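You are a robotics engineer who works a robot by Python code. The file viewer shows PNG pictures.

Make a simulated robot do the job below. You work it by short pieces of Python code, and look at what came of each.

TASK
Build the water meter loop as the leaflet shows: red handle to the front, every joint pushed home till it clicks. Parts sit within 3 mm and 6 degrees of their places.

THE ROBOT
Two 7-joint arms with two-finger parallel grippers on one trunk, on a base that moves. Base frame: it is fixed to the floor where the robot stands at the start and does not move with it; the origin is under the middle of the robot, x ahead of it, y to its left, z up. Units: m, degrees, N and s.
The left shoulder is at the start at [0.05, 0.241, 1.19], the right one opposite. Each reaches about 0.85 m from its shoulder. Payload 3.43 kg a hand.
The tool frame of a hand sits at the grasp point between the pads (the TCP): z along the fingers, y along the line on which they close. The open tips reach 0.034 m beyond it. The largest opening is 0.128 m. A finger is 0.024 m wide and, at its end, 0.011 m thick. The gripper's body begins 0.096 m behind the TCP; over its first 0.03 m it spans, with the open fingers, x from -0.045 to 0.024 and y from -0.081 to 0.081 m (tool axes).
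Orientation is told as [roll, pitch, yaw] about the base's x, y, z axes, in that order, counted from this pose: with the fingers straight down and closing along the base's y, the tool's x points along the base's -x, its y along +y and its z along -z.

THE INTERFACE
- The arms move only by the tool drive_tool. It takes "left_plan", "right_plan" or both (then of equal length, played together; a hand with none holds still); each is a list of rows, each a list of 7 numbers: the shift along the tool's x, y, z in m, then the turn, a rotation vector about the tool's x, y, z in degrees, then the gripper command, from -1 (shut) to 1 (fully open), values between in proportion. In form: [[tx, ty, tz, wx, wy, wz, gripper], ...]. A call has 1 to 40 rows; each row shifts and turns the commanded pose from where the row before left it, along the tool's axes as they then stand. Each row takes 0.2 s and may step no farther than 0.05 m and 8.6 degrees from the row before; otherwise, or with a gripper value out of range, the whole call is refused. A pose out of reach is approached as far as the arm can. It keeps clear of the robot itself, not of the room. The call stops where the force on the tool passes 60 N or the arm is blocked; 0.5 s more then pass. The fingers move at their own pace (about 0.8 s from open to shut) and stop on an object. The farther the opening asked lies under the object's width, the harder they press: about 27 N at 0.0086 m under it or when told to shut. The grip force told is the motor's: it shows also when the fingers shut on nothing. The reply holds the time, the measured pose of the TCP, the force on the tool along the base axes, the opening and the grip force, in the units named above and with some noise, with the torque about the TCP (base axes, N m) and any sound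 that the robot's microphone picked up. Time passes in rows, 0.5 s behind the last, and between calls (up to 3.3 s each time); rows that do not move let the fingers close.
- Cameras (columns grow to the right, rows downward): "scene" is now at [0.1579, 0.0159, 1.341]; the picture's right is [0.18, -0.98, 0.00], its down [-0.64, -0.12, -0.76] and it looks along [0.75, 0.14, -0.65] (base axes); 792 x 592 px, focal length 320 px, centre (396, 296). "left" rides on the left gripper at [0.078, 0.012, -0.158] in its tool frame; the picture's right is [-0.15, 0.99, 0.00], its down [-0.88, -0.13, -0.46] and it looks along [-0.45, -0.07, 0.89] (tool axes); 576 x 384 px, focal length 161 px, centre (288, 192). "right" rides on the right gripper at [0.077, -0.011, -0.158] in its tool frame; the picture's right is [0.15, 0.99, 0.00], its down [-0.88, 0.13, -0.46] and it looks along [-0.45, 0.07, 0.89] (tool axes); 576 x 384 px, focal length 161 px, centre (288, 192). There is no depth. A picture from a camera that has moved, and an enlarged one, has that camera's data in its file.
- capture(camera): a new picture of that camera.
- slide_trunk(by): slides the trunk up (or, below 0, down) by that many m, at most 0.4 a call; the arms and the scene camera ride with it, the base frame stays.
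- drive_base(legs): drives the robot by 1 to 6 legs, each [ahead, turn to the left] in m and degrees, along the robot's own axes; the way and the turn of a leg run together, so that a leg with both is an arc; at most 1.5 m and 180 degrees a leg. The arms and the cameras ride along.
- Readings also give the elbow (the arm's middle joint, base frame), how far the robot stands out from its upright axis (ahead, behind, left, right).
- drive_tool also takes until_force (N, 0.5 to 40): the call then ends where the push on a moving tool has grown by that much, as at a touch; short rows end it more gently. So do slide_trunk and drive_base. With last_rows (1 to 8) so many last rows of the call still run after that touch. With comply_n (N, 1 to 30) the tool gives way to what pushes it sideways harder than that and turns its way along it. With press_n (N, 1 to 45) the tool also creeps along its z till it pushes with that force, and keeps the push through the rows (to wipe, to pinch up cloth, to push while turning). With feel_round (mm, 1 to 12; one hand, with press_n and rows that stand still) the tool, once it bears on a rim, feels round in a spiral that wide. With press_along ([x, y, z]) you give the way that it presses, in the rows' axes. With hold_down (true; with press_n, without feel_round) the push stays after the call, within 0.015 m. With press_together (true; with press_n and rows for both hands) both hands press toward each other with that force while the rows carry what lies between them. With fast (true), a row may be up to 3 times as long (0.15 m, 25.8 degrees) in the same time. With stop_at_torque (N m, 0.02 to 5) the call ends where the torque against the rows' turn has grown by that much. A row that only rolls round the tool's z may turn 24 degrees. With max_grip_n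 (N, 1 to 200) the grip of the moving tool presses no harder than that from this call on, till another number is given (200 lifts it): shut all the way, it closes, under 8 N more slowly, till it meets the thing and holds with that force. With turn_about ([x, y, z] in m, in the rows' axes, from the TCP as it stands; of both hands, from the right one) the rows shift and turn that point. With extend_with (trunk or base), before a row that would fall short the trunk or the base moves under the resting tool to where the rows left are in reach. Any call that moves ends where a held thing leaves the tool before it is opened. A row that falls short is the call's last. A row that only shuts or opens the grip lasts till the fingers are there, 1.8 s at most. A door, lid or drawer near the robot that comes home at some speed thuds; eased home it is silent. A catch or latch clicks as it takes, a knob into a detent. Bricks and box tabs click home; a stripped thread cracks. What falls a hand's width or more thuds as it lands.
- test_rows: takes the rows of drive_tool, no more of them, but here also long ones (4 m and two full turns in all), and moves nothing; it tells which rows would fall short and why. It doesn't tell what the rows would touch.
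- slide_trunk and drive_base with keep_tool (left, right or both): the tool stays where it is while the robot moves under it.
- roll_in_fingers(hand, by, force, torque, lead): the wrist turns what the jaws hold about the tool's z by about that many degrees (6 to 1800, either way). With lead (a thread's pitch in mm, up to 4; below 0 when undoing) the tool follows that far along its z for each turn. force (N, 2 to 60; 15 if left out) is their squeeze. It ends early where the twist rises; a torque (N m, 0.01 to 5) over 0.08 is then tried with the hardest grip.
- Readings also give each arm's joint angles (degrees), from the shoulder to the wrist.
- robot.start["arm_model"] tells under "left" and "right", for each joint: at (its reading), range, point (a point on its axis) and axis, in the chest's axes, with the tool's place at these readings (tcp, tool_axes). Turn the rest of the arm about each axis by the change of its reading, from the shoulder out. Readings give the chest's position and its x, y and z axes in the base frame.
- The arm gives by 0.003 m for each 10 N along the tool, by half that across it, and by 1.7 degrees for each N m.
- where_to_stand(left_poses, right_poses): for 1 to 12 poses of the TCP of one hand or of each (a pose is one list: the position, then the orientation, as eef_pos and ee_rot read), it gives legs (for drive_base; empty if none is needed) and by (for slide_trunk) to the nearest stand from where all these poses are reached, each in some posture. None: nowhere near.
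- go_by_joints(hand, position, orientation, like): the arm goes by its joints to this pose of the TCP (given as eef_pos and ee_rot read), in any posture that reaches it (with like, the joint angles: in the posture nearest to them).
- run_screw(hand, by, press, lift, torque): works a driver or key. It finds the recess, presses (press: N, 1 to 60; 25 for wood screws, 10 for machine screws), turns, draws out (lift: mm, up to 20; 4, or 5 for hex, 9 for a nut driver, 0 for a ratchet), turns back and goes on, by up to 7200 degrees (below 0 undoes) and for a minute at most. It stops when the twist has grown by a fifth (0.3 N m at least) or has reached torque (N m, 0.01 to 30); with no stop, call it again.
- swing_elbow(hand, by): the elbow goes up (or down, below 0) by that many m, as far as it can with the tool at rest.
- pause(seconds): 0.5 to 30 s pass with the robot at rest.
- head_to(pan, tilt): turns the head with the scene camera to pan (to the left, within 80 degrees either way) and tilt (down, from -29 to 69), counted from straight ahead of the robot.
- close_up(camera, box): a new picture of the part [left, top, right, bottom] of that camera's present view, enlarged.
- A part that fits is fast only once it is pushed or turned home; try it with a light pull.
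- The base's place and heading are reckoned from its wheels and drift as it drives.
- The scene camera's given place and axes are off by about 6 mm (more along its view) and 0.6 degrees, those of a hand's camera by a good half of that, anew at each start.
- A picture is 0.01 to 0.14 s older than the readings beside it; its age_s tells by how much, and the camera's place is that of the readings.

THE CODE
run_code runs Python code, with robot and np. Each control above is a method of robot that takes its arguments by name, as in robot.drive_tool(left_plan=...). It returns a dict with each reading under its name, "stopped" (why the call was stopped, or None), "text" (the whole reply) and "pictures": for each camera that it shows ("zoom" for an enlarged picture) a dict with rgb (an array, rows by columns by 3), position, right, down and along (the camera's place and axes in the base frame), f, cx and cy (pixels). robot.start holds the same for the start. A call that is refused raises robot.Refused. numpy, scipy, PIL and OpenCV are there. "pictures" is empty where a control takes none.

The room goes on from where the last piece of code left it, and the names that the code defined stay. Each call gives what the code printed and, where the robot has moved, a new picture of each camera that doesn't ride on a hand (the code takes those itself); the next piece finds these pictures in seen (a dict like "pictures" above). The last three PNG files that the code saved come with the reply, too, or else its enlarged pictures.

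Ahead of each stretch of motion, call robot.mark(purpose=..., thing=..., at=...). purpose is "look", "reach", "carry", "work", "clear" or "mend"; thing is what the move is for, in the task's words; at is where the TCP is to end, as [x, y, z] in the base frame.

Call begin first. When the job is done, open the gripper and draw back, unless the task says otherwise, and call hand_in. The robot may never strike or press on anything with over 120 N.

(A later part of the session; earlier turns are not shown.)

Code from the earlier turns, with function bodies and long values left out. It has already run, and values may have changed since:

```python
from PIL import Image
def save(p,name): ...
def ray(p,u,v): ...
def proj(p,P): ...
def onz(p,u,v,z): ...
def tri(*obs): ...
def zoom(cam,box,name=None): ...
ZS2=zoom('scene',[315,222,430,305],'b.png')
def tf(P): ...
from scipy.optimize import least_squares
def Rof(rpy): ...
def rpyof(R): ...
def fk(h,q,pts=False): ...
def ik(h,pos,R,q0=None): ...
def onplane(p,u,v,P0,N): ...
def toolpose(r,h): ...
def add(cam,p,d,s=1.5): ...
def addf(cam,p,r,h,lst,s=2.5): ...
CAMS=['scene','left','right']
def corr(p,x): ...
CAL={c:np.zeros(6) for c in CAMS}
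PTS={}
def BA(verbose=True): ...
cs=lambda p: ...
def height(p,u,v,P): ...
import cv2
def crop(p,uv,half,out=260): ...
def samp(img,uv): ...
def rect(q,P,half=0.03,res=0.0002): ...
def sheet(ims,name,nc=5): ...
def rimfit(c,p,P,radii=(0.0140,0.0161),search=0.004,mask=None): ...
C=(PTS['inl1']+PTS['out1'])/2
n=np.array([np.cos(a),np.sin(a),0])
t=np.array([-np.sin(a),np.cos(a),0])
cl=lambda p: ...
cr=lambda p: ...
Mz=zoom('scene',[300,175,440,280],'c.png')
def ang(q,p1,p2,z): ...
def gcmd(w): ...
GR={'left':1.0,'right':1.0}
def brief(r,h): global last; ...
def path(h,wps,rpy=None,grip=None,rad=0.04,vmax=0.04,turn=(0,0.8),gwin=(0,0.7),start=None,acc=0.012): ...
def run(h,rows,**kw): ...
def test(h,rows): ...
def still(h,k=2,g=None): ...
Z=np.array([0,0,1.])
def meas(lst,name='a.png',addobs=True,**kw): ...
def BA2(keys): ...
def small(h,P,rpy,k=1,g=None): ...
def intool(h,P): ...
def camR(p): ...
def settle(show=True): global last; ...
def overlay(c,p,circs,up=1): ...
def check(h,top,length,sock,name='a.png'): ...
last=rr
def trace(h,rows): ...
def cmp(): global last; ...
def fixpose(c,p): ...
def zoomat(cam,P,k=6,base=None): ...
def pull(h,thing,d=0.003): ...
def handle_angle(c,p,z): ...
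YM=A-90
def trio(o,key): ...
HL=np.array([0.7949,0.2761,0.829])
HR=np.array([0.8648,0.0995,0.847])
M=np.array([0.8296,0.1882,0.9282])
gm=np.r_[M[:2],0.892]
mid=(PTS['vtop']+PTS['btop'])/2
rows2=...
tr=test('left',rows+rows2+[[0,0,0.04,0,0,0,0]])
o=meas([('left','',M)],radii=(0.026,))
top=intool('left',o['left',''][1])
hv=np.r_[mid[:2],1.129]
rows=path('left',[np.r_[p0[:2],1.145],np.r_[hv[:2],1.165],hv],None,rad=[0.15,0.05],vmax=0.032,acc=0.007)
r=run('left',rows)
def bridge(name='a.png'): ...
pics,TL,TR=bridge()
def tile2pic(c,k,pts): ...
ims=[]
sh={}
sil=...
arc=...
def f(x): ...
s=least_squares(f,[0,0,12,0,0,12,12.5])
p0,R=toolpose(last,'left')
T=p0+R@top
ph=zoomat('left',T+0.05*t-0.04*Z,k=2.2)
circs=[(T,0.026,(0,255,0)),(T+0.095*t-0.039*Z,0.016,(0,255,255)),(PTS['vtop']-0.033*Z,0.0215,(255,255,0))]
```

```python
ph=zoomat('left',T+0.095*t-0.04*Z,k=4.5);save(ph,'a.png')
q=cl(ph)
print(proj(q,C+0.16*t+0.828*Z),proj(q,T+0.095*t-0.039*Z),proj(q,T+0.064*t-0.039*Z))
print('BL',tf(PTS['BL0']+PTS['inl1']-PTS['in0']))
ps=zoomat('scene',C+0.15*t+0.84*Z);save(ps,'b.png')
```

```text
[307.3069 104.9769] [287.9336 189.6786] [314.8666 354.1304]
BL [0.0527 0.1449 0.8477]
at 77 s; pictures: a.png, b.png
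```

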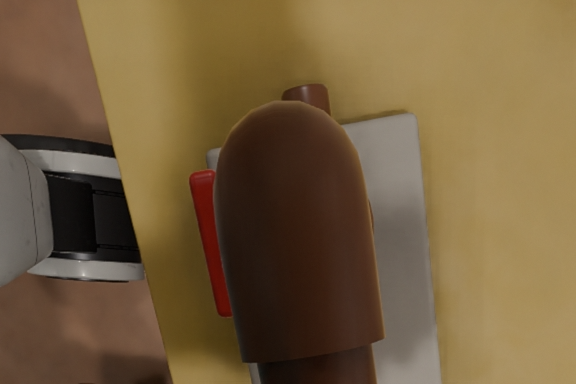

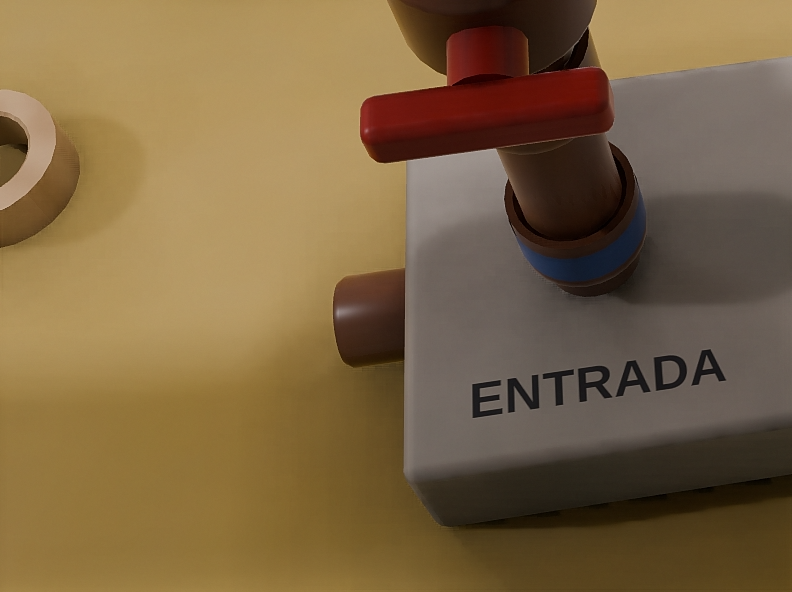

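```python
p0,_=toolpose(last,'left');rp=last['left_ee_rot']
robot.mark(purpose="work",thing="water meter",at=[0.6165,0.1035,1.095])
rows=small('left',p0-0.0020*t-0.008*Z,[rp[0],rp[1],rp[2]-0.22],2)+[[0,0,0.003,0,0,0,-1]]*11
r=run('left',rows,until_force=12)
pics,TL,TR=bridge()
```

```text
t 80.2 left [0.617, 0.1028, 1.0957] [-0.3, 0.3, -68.6] F [0.2, -0.7, -3.9] T [0.1, 0.13, -0.04] w 0.0698 g 27.3 stopped stopped in row 13 (left hand): the force on the tool changed by as much as was asked; the commanded pose now lies on the row's line, as far along as the tool got
    left joints allow a turn about the tool's z of: [180.0, -200.0]
    robot x, y, heading: [0.2434, 0.02, 9.1]
    chest position: [0.2454, 0.0191, 1.1892]
    heard: snap
    stops so far: 1
    stopped in row 13 (left hand): the force on the tool changed by as much as was asked; the commanded pose now lies on the row's line, as far along as the tool got
L [ -0.7676  -1.2249 -19.3019] R [ -1.3199  -0.9764 -20.0972]
at 80 s; pictures: scene, a.png
```

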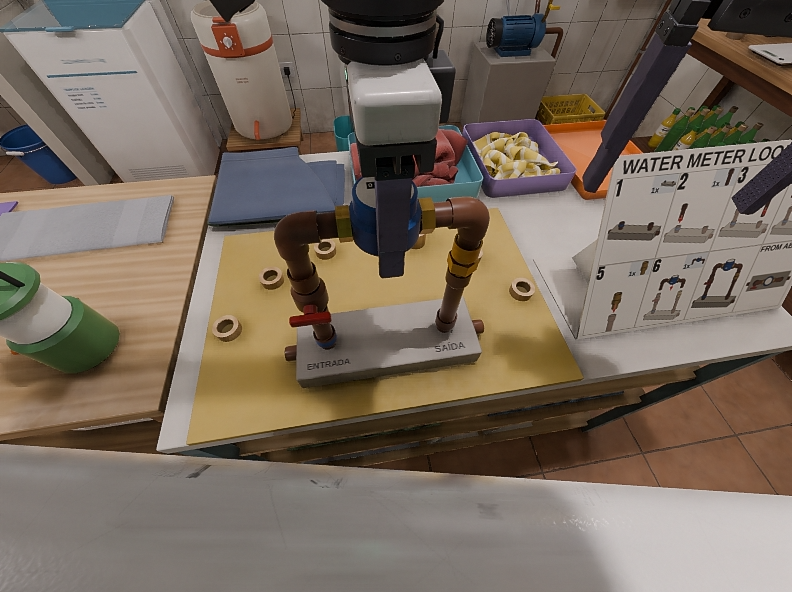

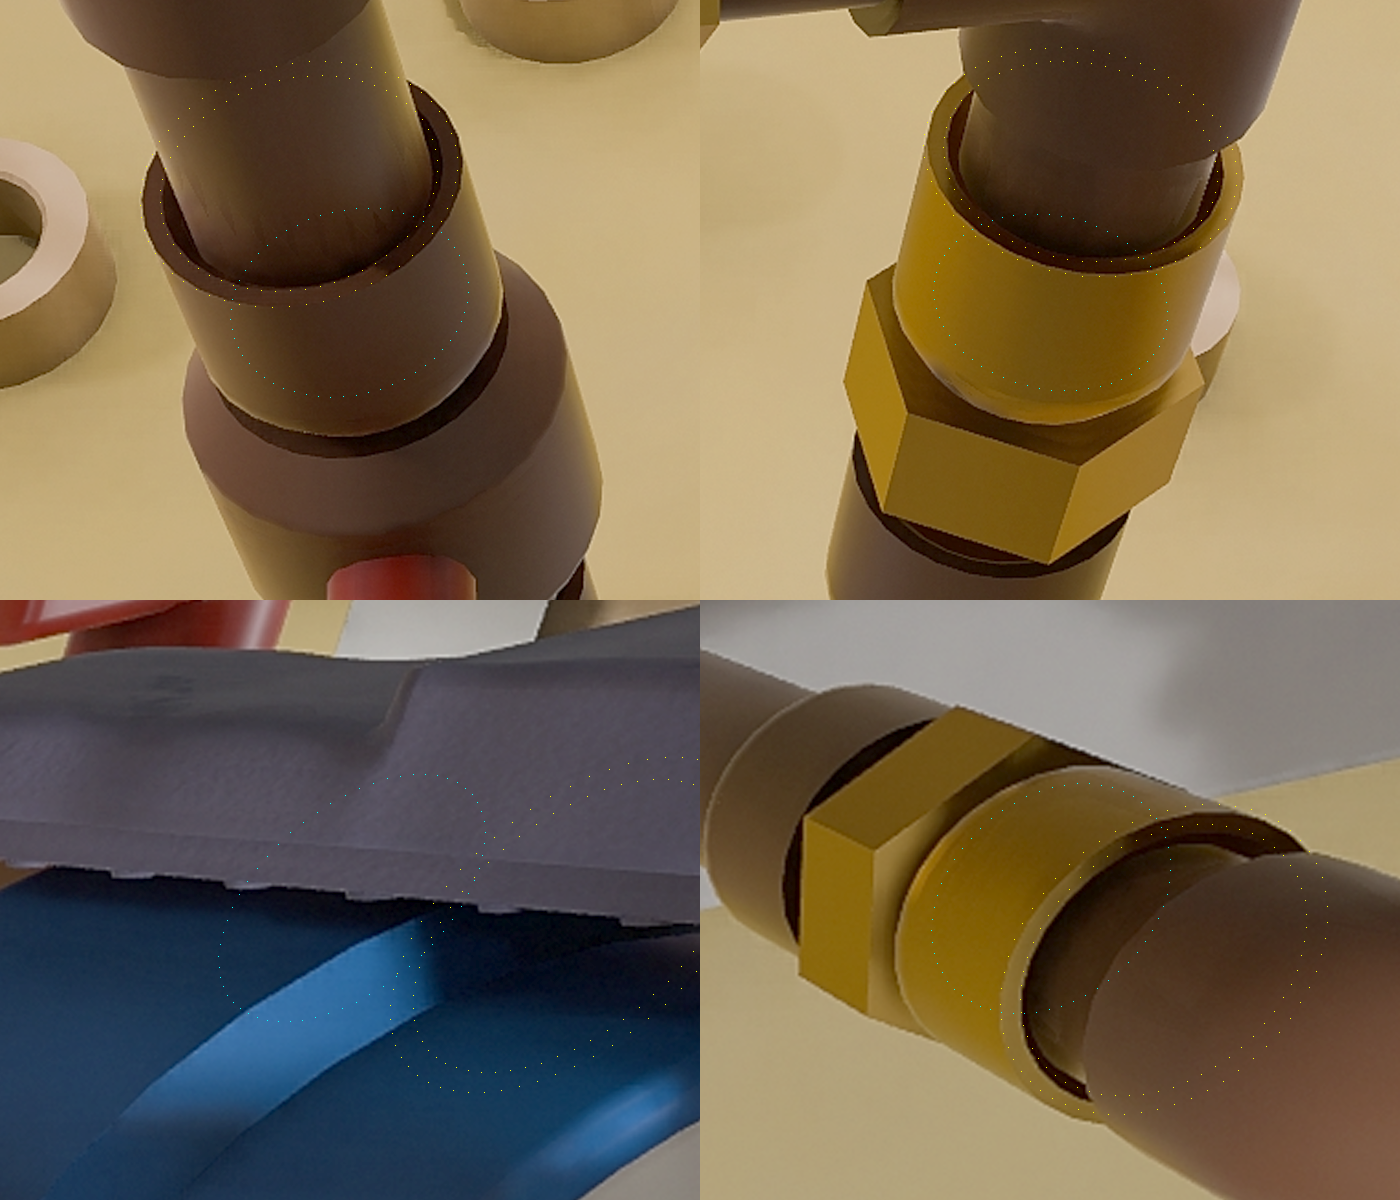

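```python
robot.mark(purpose="work",thing="water meter",at=[0.617,0.103,1.095])
r=run('left',[[0,0,0.003,0,0,0,-1]]*4+still('left',2))
```

```text
t 81.5 left [0.6167, 0.103, 1.0946] [0.1, -0.5, -68.6] F [-1.8, 2.0, 19.3] T [0.01, 0.28, -0.05] w 0.0698 g 27.1 stopped None
    left_mean force: [-2.34, 2.55, 20.17]
    right_mean force: [-0.11, -0.35, -0.12]
    left joints allow a turn about the tool's z of: [180.0, -200.0]
    robot x, y, heading: [0.2434, 0.02, 9.1]
    chest position: [0.2433, 0.02, 1.1902]
    stops so far: 1
at 82 s; pictures: scene
```

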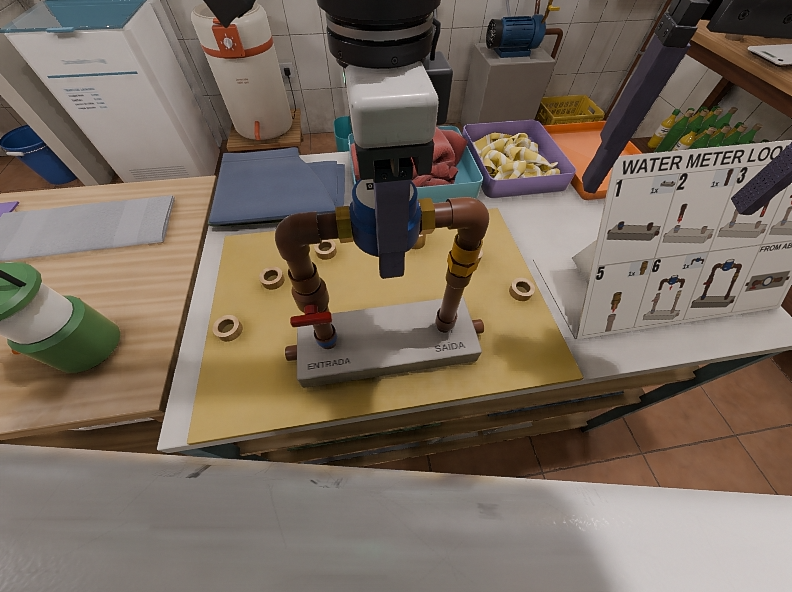

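```python
def edge_z(q,uv,S,r_=0.016):
    s=least_squares(lambda z:[np.linalg.norm((onz(q,u,v,z[0])-S)[:2])*1000-r_*1000 for u,v in uv],[S[2]+0.02],x_scale=0.001);return s.x[0],np.round(s.fun,2)
print('L',edge_z(*tile2pic('scene','L',[(130,70),(200,78),(300,52),(360,15)]),PTS['vtop']))
print('R',edge_z(*tile2pic('scene','R',[(980,100),(1050,148),(1140,167),(1220,150)]),PTS['btop']))
robot.mark(purpose="work",thing="water meter",at=[0.617,0.103,1.096])
r=run('left',[[0,0,-0.004,0,0,0,-1]]*4+still('left',2))
pics,TL,TR=bridge()
```

```text
L (np.float64(1.0677135580185668), array([-0.56, -0.4 ,  0.03,  0.97]))
R (np.float64(1.066561770731651), array([-0.22, -0.18,  0.16,  0.31]))
t 82.8 left [0.6172, 0.1024, 1.0949] [0.0, 0.0, -68.8] F [1.1, -3.7, -11.0] T [0.07, 0.06, -0.04] w 0.0698 g 26.6 stopped None
    left_mean force: [0.98, -3.27, -10.55]
    right_mean force: [0.04, -0.16, 0.03]
    left joints allow a turn about the tool's z of: [180.0, -200.0]
    robot x, y, heading: [0.2434, 0.0199, 9.1]
    chest position: [0.2467, 0.0199, 1.1887]
    stops so far: 1
L [  0.3002  -1.7482 -20.6003] R [ -0.9912  -1.6897 -20.4003]
at 83 s; pictures: scene, a.png
```

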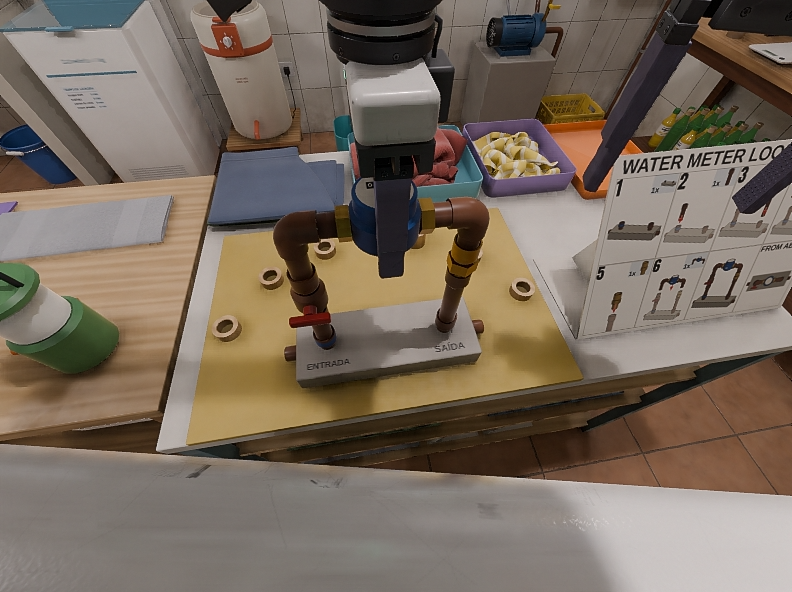

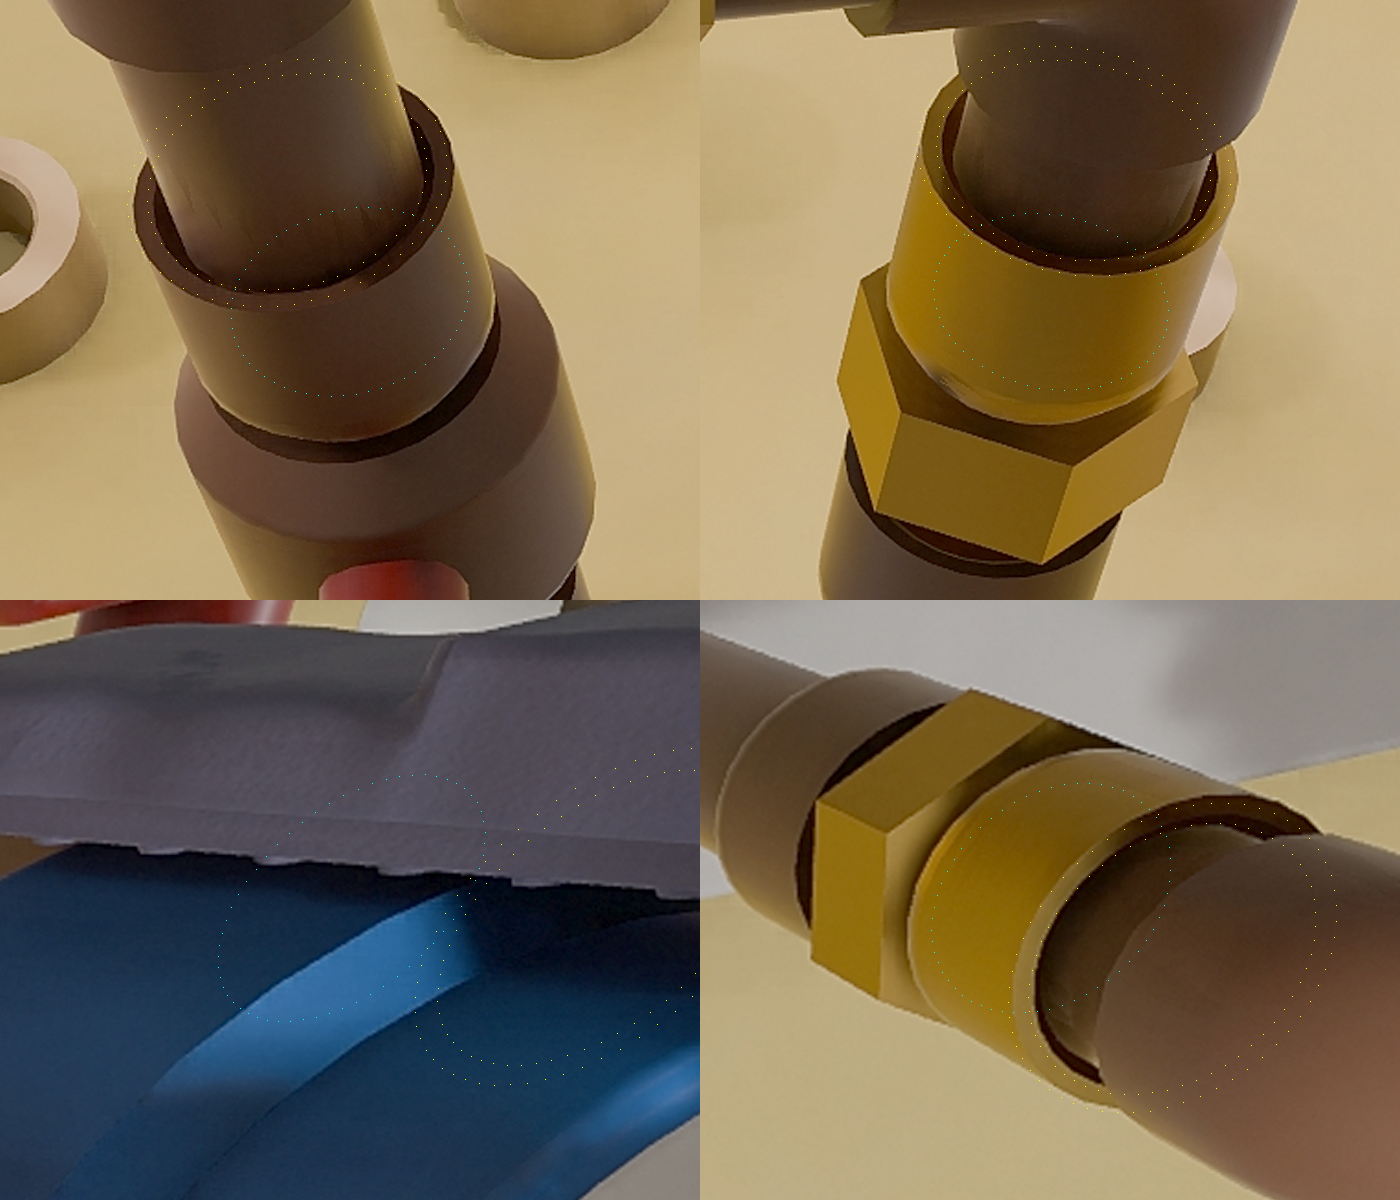

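```python
q=cs(seen['scene'])
def old(tip,pts):
    up=700/(0.075*q['f']/((tip-q['position'])@q['along']));u,v=proj(q,tip)
    return q,[(u+(x%700-350)/up,v+(y%600-300)/up) for x,y in pts]
hTL=PTS['vtop']+np.array([-1.9479,0.8564,12.2])/1000;hTR=PTS['btop']+np.array([-1.975,1.4104,12.4])/1000
aL=PTS['vtop']+[-0.0005,0.0017,0];aR=PTS['btop']+[0,0.0023,0]
eL=edge_z(*old(hTL,[(105,28),(170,39),(250,30)]),aL);tL=edge_z(*old(hTL,arc['scene','L']),aL,0.0124)
eR=edge_z(*old(hTR,[(975,65),(1050,118),(1140,134),(1220,118)]),aR);tR=edge_z(*old(hTR,arc['scene','R']),aR,0.0124)
print(eL,tL,eR,tR,'len',eL[0]-tL[0],eR[0]-tR[0])
print('now L',edge_z(*tile2pic('scene','L',[(113,62),(185,72),(265,63)]),PTS['vtop']),edge_z(*tile2pic('scene','L',[(180,293),(255,311),(340,300)]),PTS['vtop']))
print('now R',edge_z(*tile2pic('scene','R',[(972,100),(1045,148),(1135,168),(1215,151)]),PTS['btop']),edge_z(*tile2pic('scene','R',[(1000,255),(1090,274),(1180,258)]),PTS['btop']))
PULL=zoom('scene',[255,170,515,365],'a.png')
PL=zoomat('scene',PTS['vtop']+0.01*Z);save(PL,'b.png')
PR=zoomat('scene',PTS['btop']);save(PR,'c.png')
```

```text
(np.float64(1.073573989449978), array([ 6.03, -0.59, -4.64])) (np.float64(1.0464072223774212), array([-0.12, -0.07,  0.03,  0.1 ])) (np.float64(1.0765033816590461), array([ 4.71, -4.84, -3.65,  4.87])) (np.float64(1.065653837775197), array([-0.17,  0.03,  0.02,  0.14])) len 0.02716676707255683 0.010849543883849178
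now L (np.float64(1.0684148431757712), array([-0.69, -0.37,  0.84])) (np.float64(1.0317239929937037), array([ 0.19, -0.21,  0.09]))
now R (np.float64(1.0663609650227557), array([-0.2 , -0.36,  0.22,  0.48])) (np.float64(1.0505957144127753), array([ 0.09, -0.26,  0.27]))
at 83 s; pictures: a.png, b.png, c.png
```

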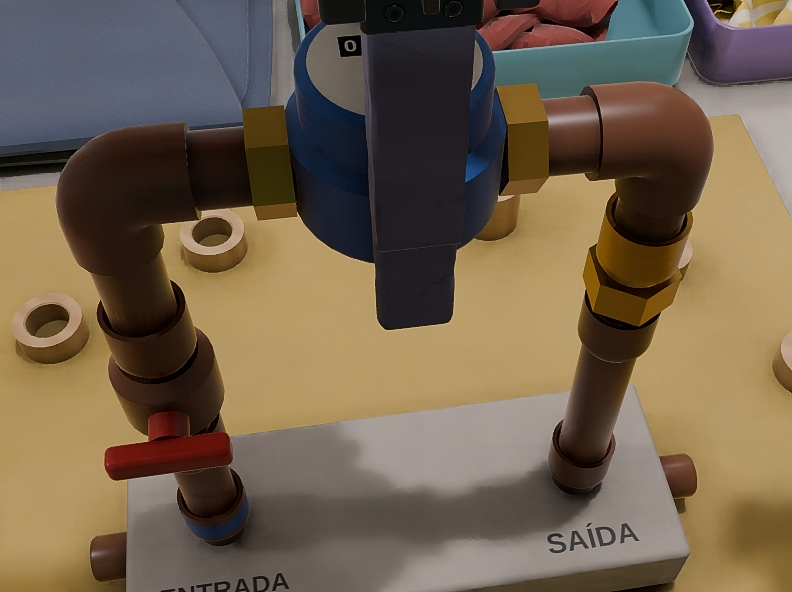

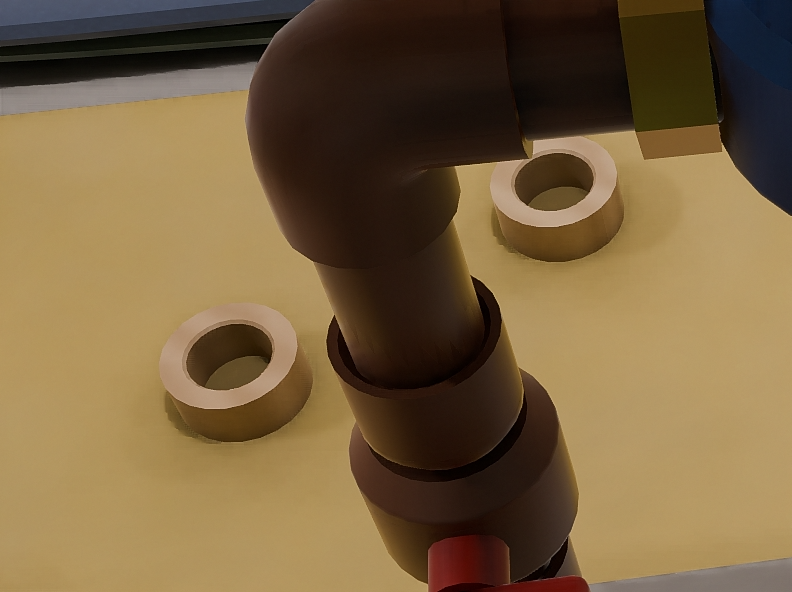

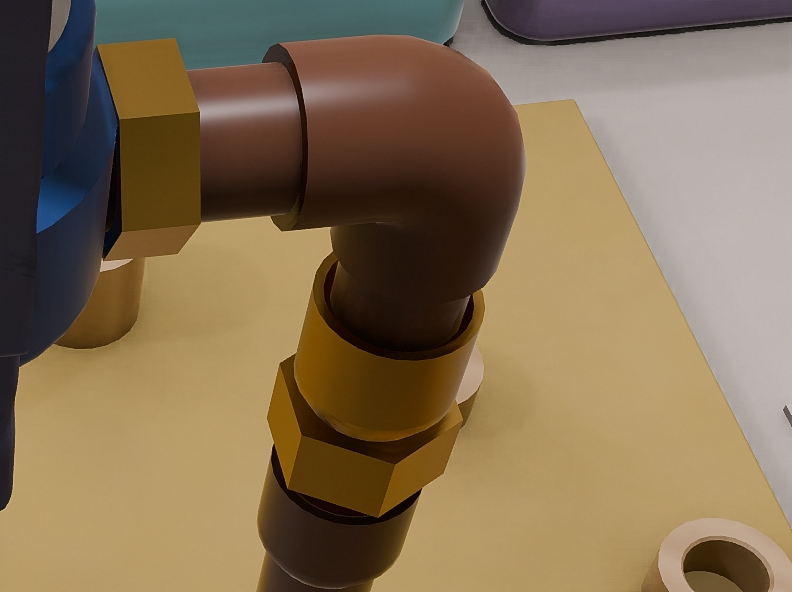

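```python
def edge_z(q,uv,S,r_=0.016):
    zs=np.arange(0.85,1.2,0.0001);rays=[ray(q,u,v) for u,v in uv]
    E=np.array([np.linalg.norm((o_+d*((zs-o_[2])/d[2])[:,None]-S)[:,:2],axis=1)-r_ for o_,d in rays])*1000
    i=np.argmin((E**2).sum(0));return round(zs[i],4),E[:,i].round(2)
eL=edge_z(*old(hTL,[(105,28),(170,39),(250,30)]),aL);eR=edge_z(*old(hTR,[(975,65),(1050,118),(1140,134),(1220,118)]),aR)
print(eL,eR,'len',eL[0]-tL[0],eR[0]-tR[0])
print('L',edge_z(cs(PL),[(290,246),(330,266),(375,268),(420,251),(452,221)],PTS['vtop']),edge_z(cs(PL),[(333,366),(365,393),(405,399),(455,384),(493,348)],PTS['vtop']))
print('R',edge_z(cs(PR),[(335,256),(370,288),(430,301),(475,291)],PTS['btop']),edge_z(cs(PR),[(314,300),(345,343),(410,360),(465,344)],PTS['btop']))
```

```text
(np.float64(1.0997), array([-0.29, -0.16,  0.33])) (np.float64(1.0991), array([-0.01,  0.07, -0.11, -0.17])) len 0.05329277762257867 0.03344616222480301
L (np.float64(1.0683), array([-1.29, -0.83,  0.08,  0.52,  0.88])) (np.float64(1.0319), array([-0.33, -0.13, -0.03, -0.08,  0.24]))
R (np.float64(1.0665), array([-0.4 , -0.06, -0.  ,  0.41])) (np.float64(1.0508), array([-0.39,  0.09, -0.09,  0.46]))
at 83 s; pictures: none, as the robot has not moved
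```

```python
robot.mark(purpose="work",thing="water meter",at=[0.617,0.103,1.094])
r=run('left',[[0,0,0.005,0,0,0,-1]]*3+[[0,0,0.003,0,0,0,-1]]*3+still('left',2))
def pair(name):
    a_=zoom('scene',[240,205,372,304]);b_=zoom('scene',[400,190,532,289]);c_=zoom('scene',[250,270,382,369])
    Image.fromarray((255*(np.hstack([a_['rgb'][:,150:650],b_['rgb'][:,150:650],c_['rgb'][:,150:650]])/255.)**0.7).astype(np.uint8)).save(name);return a_,b_,c_
PRESS=pair('a.png')
PL2=zoomat('scene',PTS['vtop']+0.01*Z);save(PL2,'b.png');print(PL['cx'],PL['cy'],PL2['cx'],PL2['cy'])
```

```text
t 84.5 left [0.6167, 0.1034, 1.0912] [0.5, -1.0, -68.5] F [-1.3, 0.5, 30.5] T [-0.04, 0.14, -0.02] w 0.0698 g 27.2 stopped None
    left_mean force: [-1.14, 1.51, 29.66]
    right_mean force: [0.0, -0.08, -0.18]
    left joints allow a turn about the tool's z of: [180.0, -200.0]
    robot x, y, heading: [0.2434, 0.02, 9.1]
    chest position: [0.2429, 0.0207, 1.1891]
    stops so far: 1
982.0 478.4 970.1 484.4
at 85 s; pictures: scene, a.png, b.png
```

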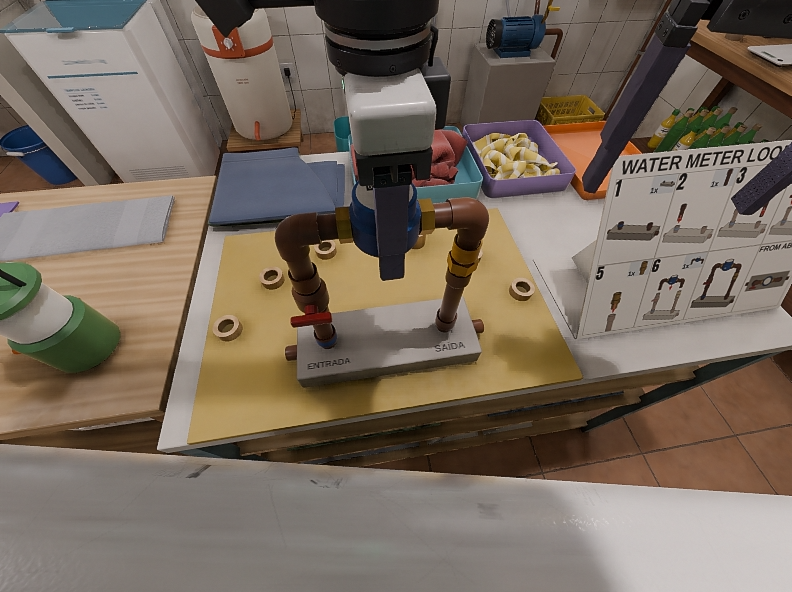

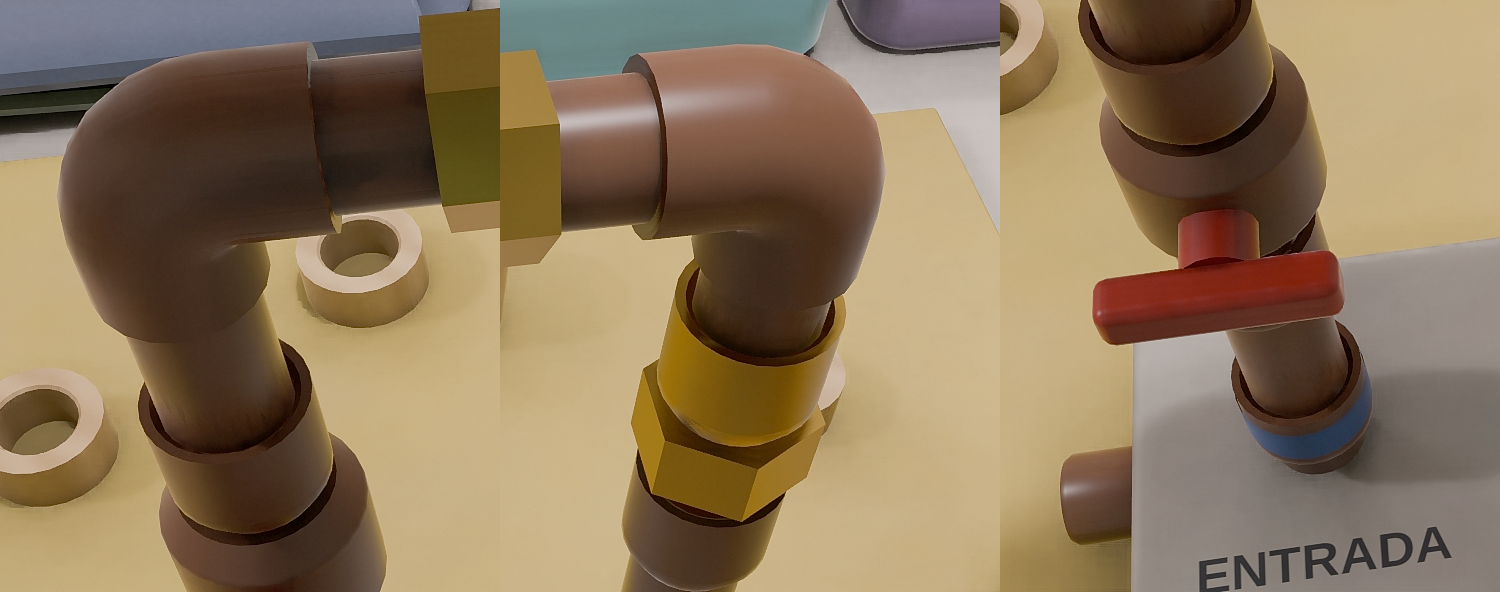

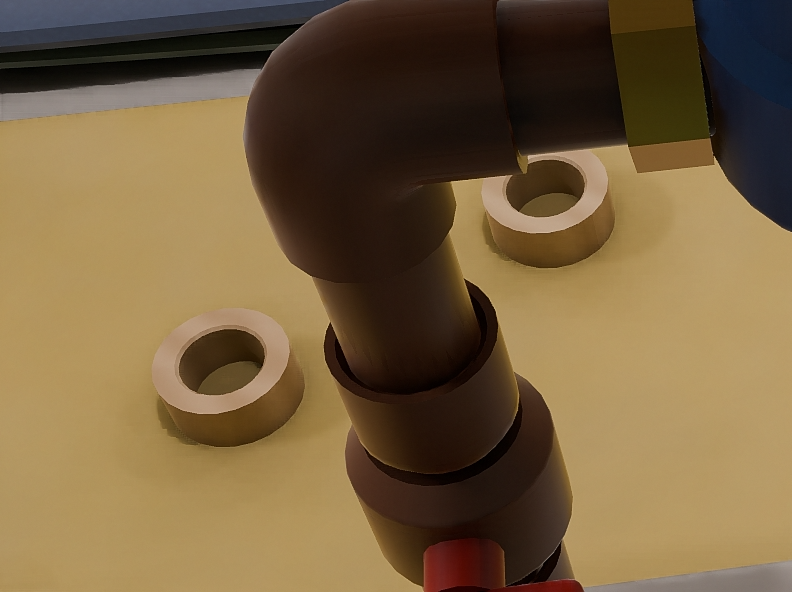

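```python
PR2=zoomat('scene',PTS['btop'])
def shift(a_,b_,box):
    g=lambda p:np.sqrt(cv2.GaussianBlur(p['rgb'].astype(np.float32),(0,0),1.0)+2)
    x0,y0,x1,y1=box;m=30;res=cv2.matchTemplate(g(b_)[y0-m:y1+m,x0-m:x1+m],g(a_)[y0:y1,x0:x1],cv2.TM_CCOEFF_NORMED)
    res=cv2.resize(res,None,fx=8,fy=8,interpolation=cv2.INTER_CUBIC);_,mx,_,l=cv2.minMaxLoc(res);return ((np.array(l)+.5)/8-.5-m).round(1),round(mx,3)
print('R elbow',shift(PR,PR2,(255,35,350,130)),'edge',shift(PR,PR2,(380,280,460,315)),'rim',shift(PR,PR2,(330,335,480,380)),'hex',shift(PR,PR2,(300,420,450,520)))
print('L edge',shift(PL,PL2,(280,230,400,285)),'rim',shift(PL,PL2,(320,370,490,420)),'body',shift(PL,PL2,(360,440,540,500)))
Image.fromarray((255*(np.hstack([PR['rgb'][:,200:600],PR2['rgb'][:,200:600],PL['rgb'][:,200:600],PL2['rgb'][:,200:600]])/255.)**0.6).astype(np.uint8)).save('a.png')
print('holder: edges',edge_z(cs(Mz),[(80,345),(100,361),(125,365),(150,357),(166,340)],HL),edge_z(cs(Mz),[(620,286),(638,301),(660,305),(685,300),(700,286)],HR))
print('holder R top',tri((cs(Mz),657,311),({**cs(ZS2),'position':cs(ZS2)['position']+[0.0054,0.0005,0]},645,308)),tri((cs(Mz),141,405),({**cs(ZS2),'position':cs(ZS2)['position']+[0.0054,0.0005,0]},157,400)))
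```

```text
R elbow (array([-2.6,  4.4]), 0.999) edge (array([-0.6,  0.3]), 0.985) rim (array([-0.6, -0.1]), 0.999) hex (array([ 1.1, -1.6]), 0.989)
L edge (array([-2.3, 14.4]), 1.0) rim (array([-2.7,  4.6]), 0.999) body (array([-3.8,  3.7]), 0.998)
holder: edges (np.float64(0.8641), array([-0.2 , -0.29,  0.34,  0.19, -0.37])) (np.float64(0.864), array([ 0.4 ,  0.6 , -0.01, -0.51, -1.12]))
holder R top (array([0.8666, 0.1001, 0.8435]), [1.9460668043788395e-05, 1.946066804381098e-05]) (array([0.7951, 0.277 , 0.826 ]), [6.499269565313497e-05, 6.49926956531531e-05])
at 85 s; pictures: a.png
```

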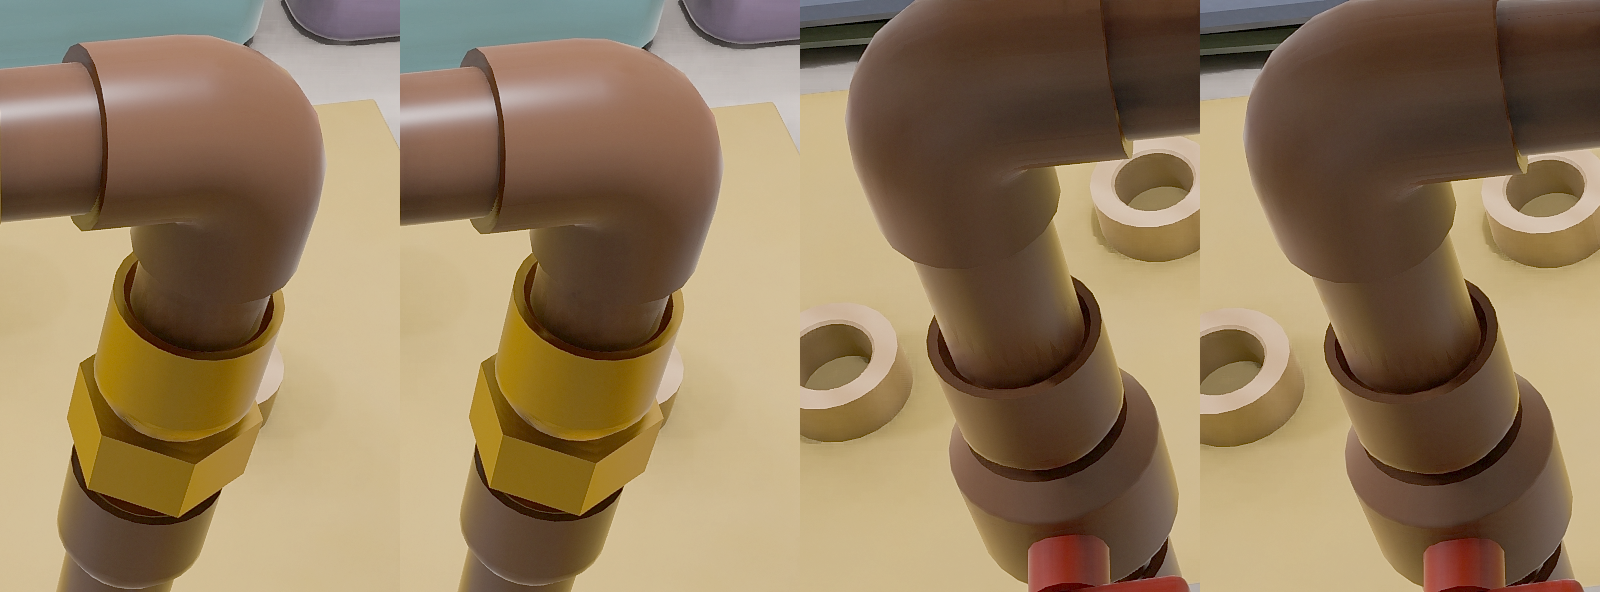

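```python
pe=np.r_[mid[:2],0]+0.079*t+1.156*Z-0.0005*n
robot.mark(purpose="mend",thing="water meter's left joint",at=pe.tolist())
rows=[[0,0,-0.0075,0,0,0,-1]]*2+still('left',2,gcmd(0.092));GR['left']=gcmd(0.092)
p0,_=toolpose(last,'left')
rows+=path('left',[pe],None,gcmd(0.05),gwin=(0.75,1),start=(p0,Rof([0,0,-68.6])))+still('left',1,-1)
r=run('left',rows)
p0,R=toolpose(last,'left');print(tf(p0),tf(pe))
ps=zoomat('scene',p0-0.05*Z,k=4);ph=zoomat('left',p0-0.05*Z,k=3)
Image.fromarray(np.hstack([overlay('scene',ps,[]),overlay('left',ph,[],592/384)])).save('a.png')
FREE=zoom('scene',[255,150,515,345],'b.png')
PL3=zoomat('scene',PTS['vtop']+0.01*Z)
print('L edge',shift(PL,PL3,(280,230,400,285)),'rim',shift(PL,PL3,(320,370,490,420)))
```

```text
t 87.7 left [0.5885, 0.1769, 1.1571] [-0.1, -0.1, -68.5] F [-0.4, -0.4, -0.3] T [0.01, 0.0, -0.01] w 0.0001 g 20.9 stopped None
    left joints allow a turn about the tool's z of: [180.0, -210.0]
    robot x, y, heading: [0.2434, 0.02, 9.1]
    chest position: [0.2454, 0.02, 1.1897]
    stops so far: 1
[0.0008 0.0787 1.1571] [0.0003 0.0789 1.156 ]
L edge (array([-1.4,  9.4]), 0.997) rim (array([-0.4,  2.2]), 0.998)
at 88 s; pictures: scene, a.png, b.png
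```

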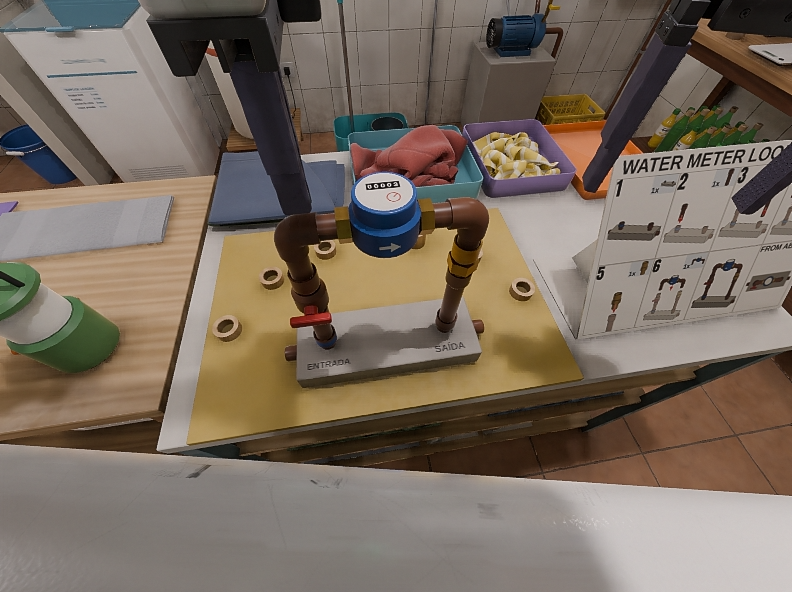

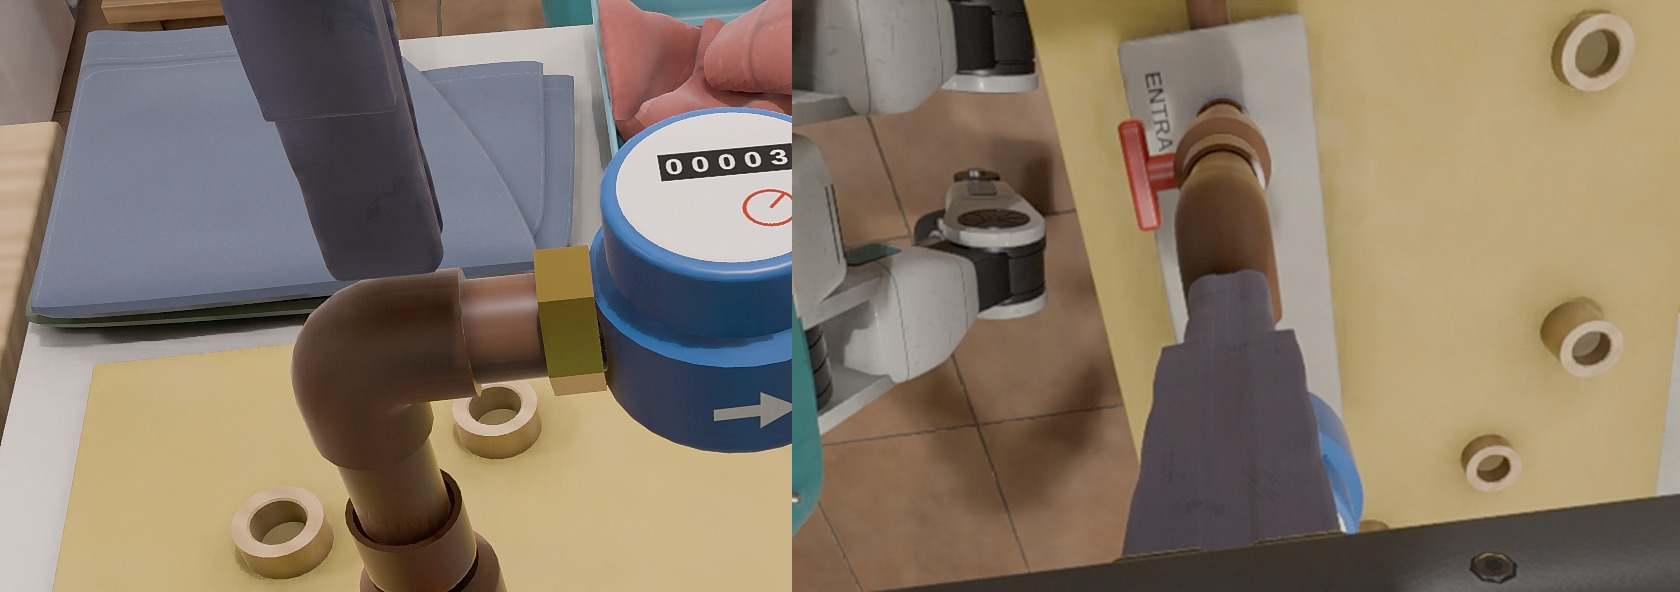

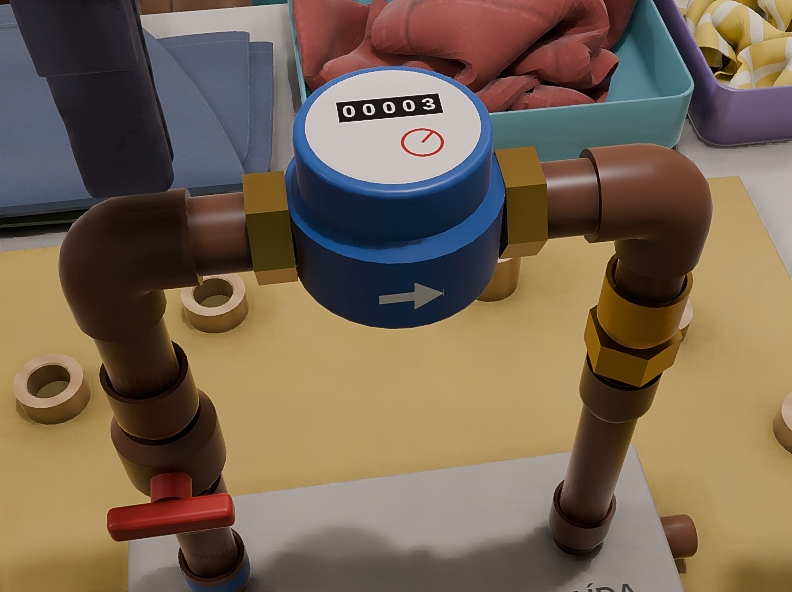

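```python
robot.mark(purpose="work",thing="water meter's left joint",at=[0.588,0.177,1.14])
r=run('left',[[0,0,0.004,0,0,0,-1]]*3+[[0,0,0.0025,0,0,0,-1]]*9+still('left',3),until_force=40)
PL4=zoomat('scene',PTS['vtop']+0.01*Z);save(PL4,'a.png')
print('L edge',shift(PL,PL4,(280,230,400,285)),'rim',shift(PL,PL4,(320,370,490,420)))
```

```text
t 90.5 left [0.59, 0.1764, 1.1445] [0.4, -0.4, -68.4] F [0.6, 0.3, 4.3] T [-0.07, -0.06, 0.02] w 0.0001 g 20.8 stopped stopped in row 11 (left hand): the force on the tool changed by as much as was asked; the commanded pose now lies on the row's line, as far along as the tool got
    left joints allow a turn about the tool's z of: [180.0, -210.0]
    robot x, y, heading: [0.2434, 0.0199, 9.1]
    chest position: [0.2452, 0.0198, 1.1894]
    stops so far: 1
    stopped in row 11 (left hand): the force on the tool changed by as much as was asked; the commanded pose now lies on the row's line, as far along as the tool got
L edge (array([-2.7, 20.6]), 0.997) rim (array([-2.4, 11.4]), 0.984)
at 90 s; pictures: scene, a.png
```

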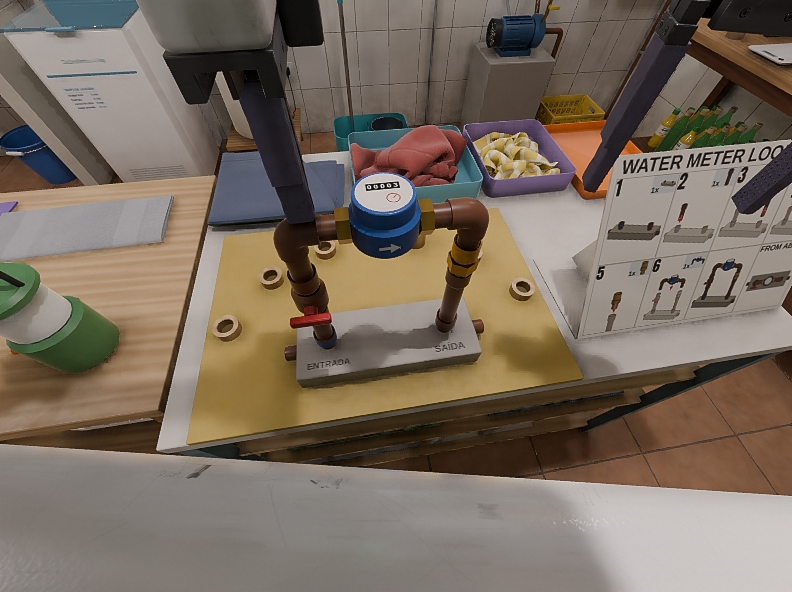

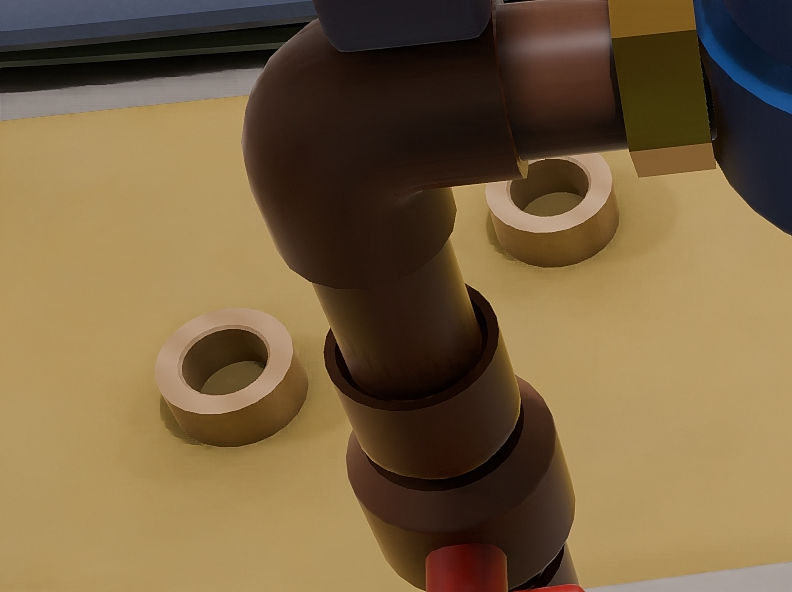

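```python
p0,_=toolpose(last,'left')
pk=C+0.25*t+0.01*n+1.19*Z
rows=path('left',[p0+0.04*Z,pk],None,1.0,rad=0.03,gwin=(0.25,0.9))
tr=test('left',rows);assert 'every row' in tr['text']
robot.mark(purpose="clear",thing="water meter",at=pk.tolist())
r=run('left',rows)
PL5=zoomat('scene',PTS['vtop']+0.01*Z)
for nm,p in(('press',PL2),('free',PL3),('tip',PL4),('end',PL5)):
    print(nm,'edge',shift(PL,p,(280,230,400,285)),'rim',shift(PL,p,(320,370,490,420)),'bg',shift(PL,p,(150,295,310,445)))
FIN=zoom('scene',[225,155,545,395],'b.png')
D=np.r_[mid[:2],1.130]
o=meas([(c,'d',D) for c in CAMS],addobs=False,radii=(0.026,));P,e=trio(o,'d');print('dial',tf(P),e,'nominal z',0.9282+0.2011)
ps=zoomat('scene',PTS['stop']+0.025*Z-0.03*n);ph=zoomat('left',PTS['stop']+0.025*Z-0.03*n,k=5)
print('handle',handle_angle('scene',ps,0.982),handle_angle('left',ph,0.982))
Image.fromarray(np.hstack([zoomat(c,C+1.0*Z,k=1.6)['rgb'] for c in('left','right')])).save('c.png')
```

```text
9 rows: every row is in reach
t 92.7 left [0.5334, 0.3393, 1.1915] [0.1, -0.2, -68.6] F [0.2, -0.2, -0.1] T [-0.03, 0.01, 0.04] w 0.1281 g 0.0 stopped None
    left joints allow a turn about the tool's z of: [150.0, -200.0]
    robot x, y, heading: [0.2434, 0.02, 9.1]
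    chest position: [0.2452, 0.0198, 1.1909]
    stops so far: 1
press edge (array([-2.3, 14.4]), 1.0) rim (array([-2.7,  4.6]), 0.999) bg (array([-7.6,  5.1]), 0.999)
free edge (array([-1.4,  9.4]), 0.997) rim (array([-0.4,  2.2]), 0.998) bg (array([-3.6, -0.4]), 1.0)
tip edge (array([-2.7, 20.6]), 0.997) rim (array([-2.4, 11.4]), 0.984) bg (array([-4.4,  5.2]), 0.999)
end edge (array([ 0.7, 19.3]), 0.999) rim (array([0.3, 9.4]), 0.997) bg (array([-2.8,  1.6]), 1.0)
scene d [0.6164 0.103  1.13  ] d [-1.1 -0.6  0. ] [26.03]
left d [0.6151 0.1077 1.13  ] d [-2.4  4.1  0. ] [25.2]
right d [0.6146 0.1029 1.13  ] d [-2.9 -0.7  0. ] [26.12]
dial [-0.0006  0.0009  1.1289] [0.0015635507889460326, 0.0013153550846361078, 0.0011589836870267568] nominal z 1.1293
handle -0.07235144789834062 0.4793865322837906
at 93 s; pictures: scene, b.png, a.png, c.png
```

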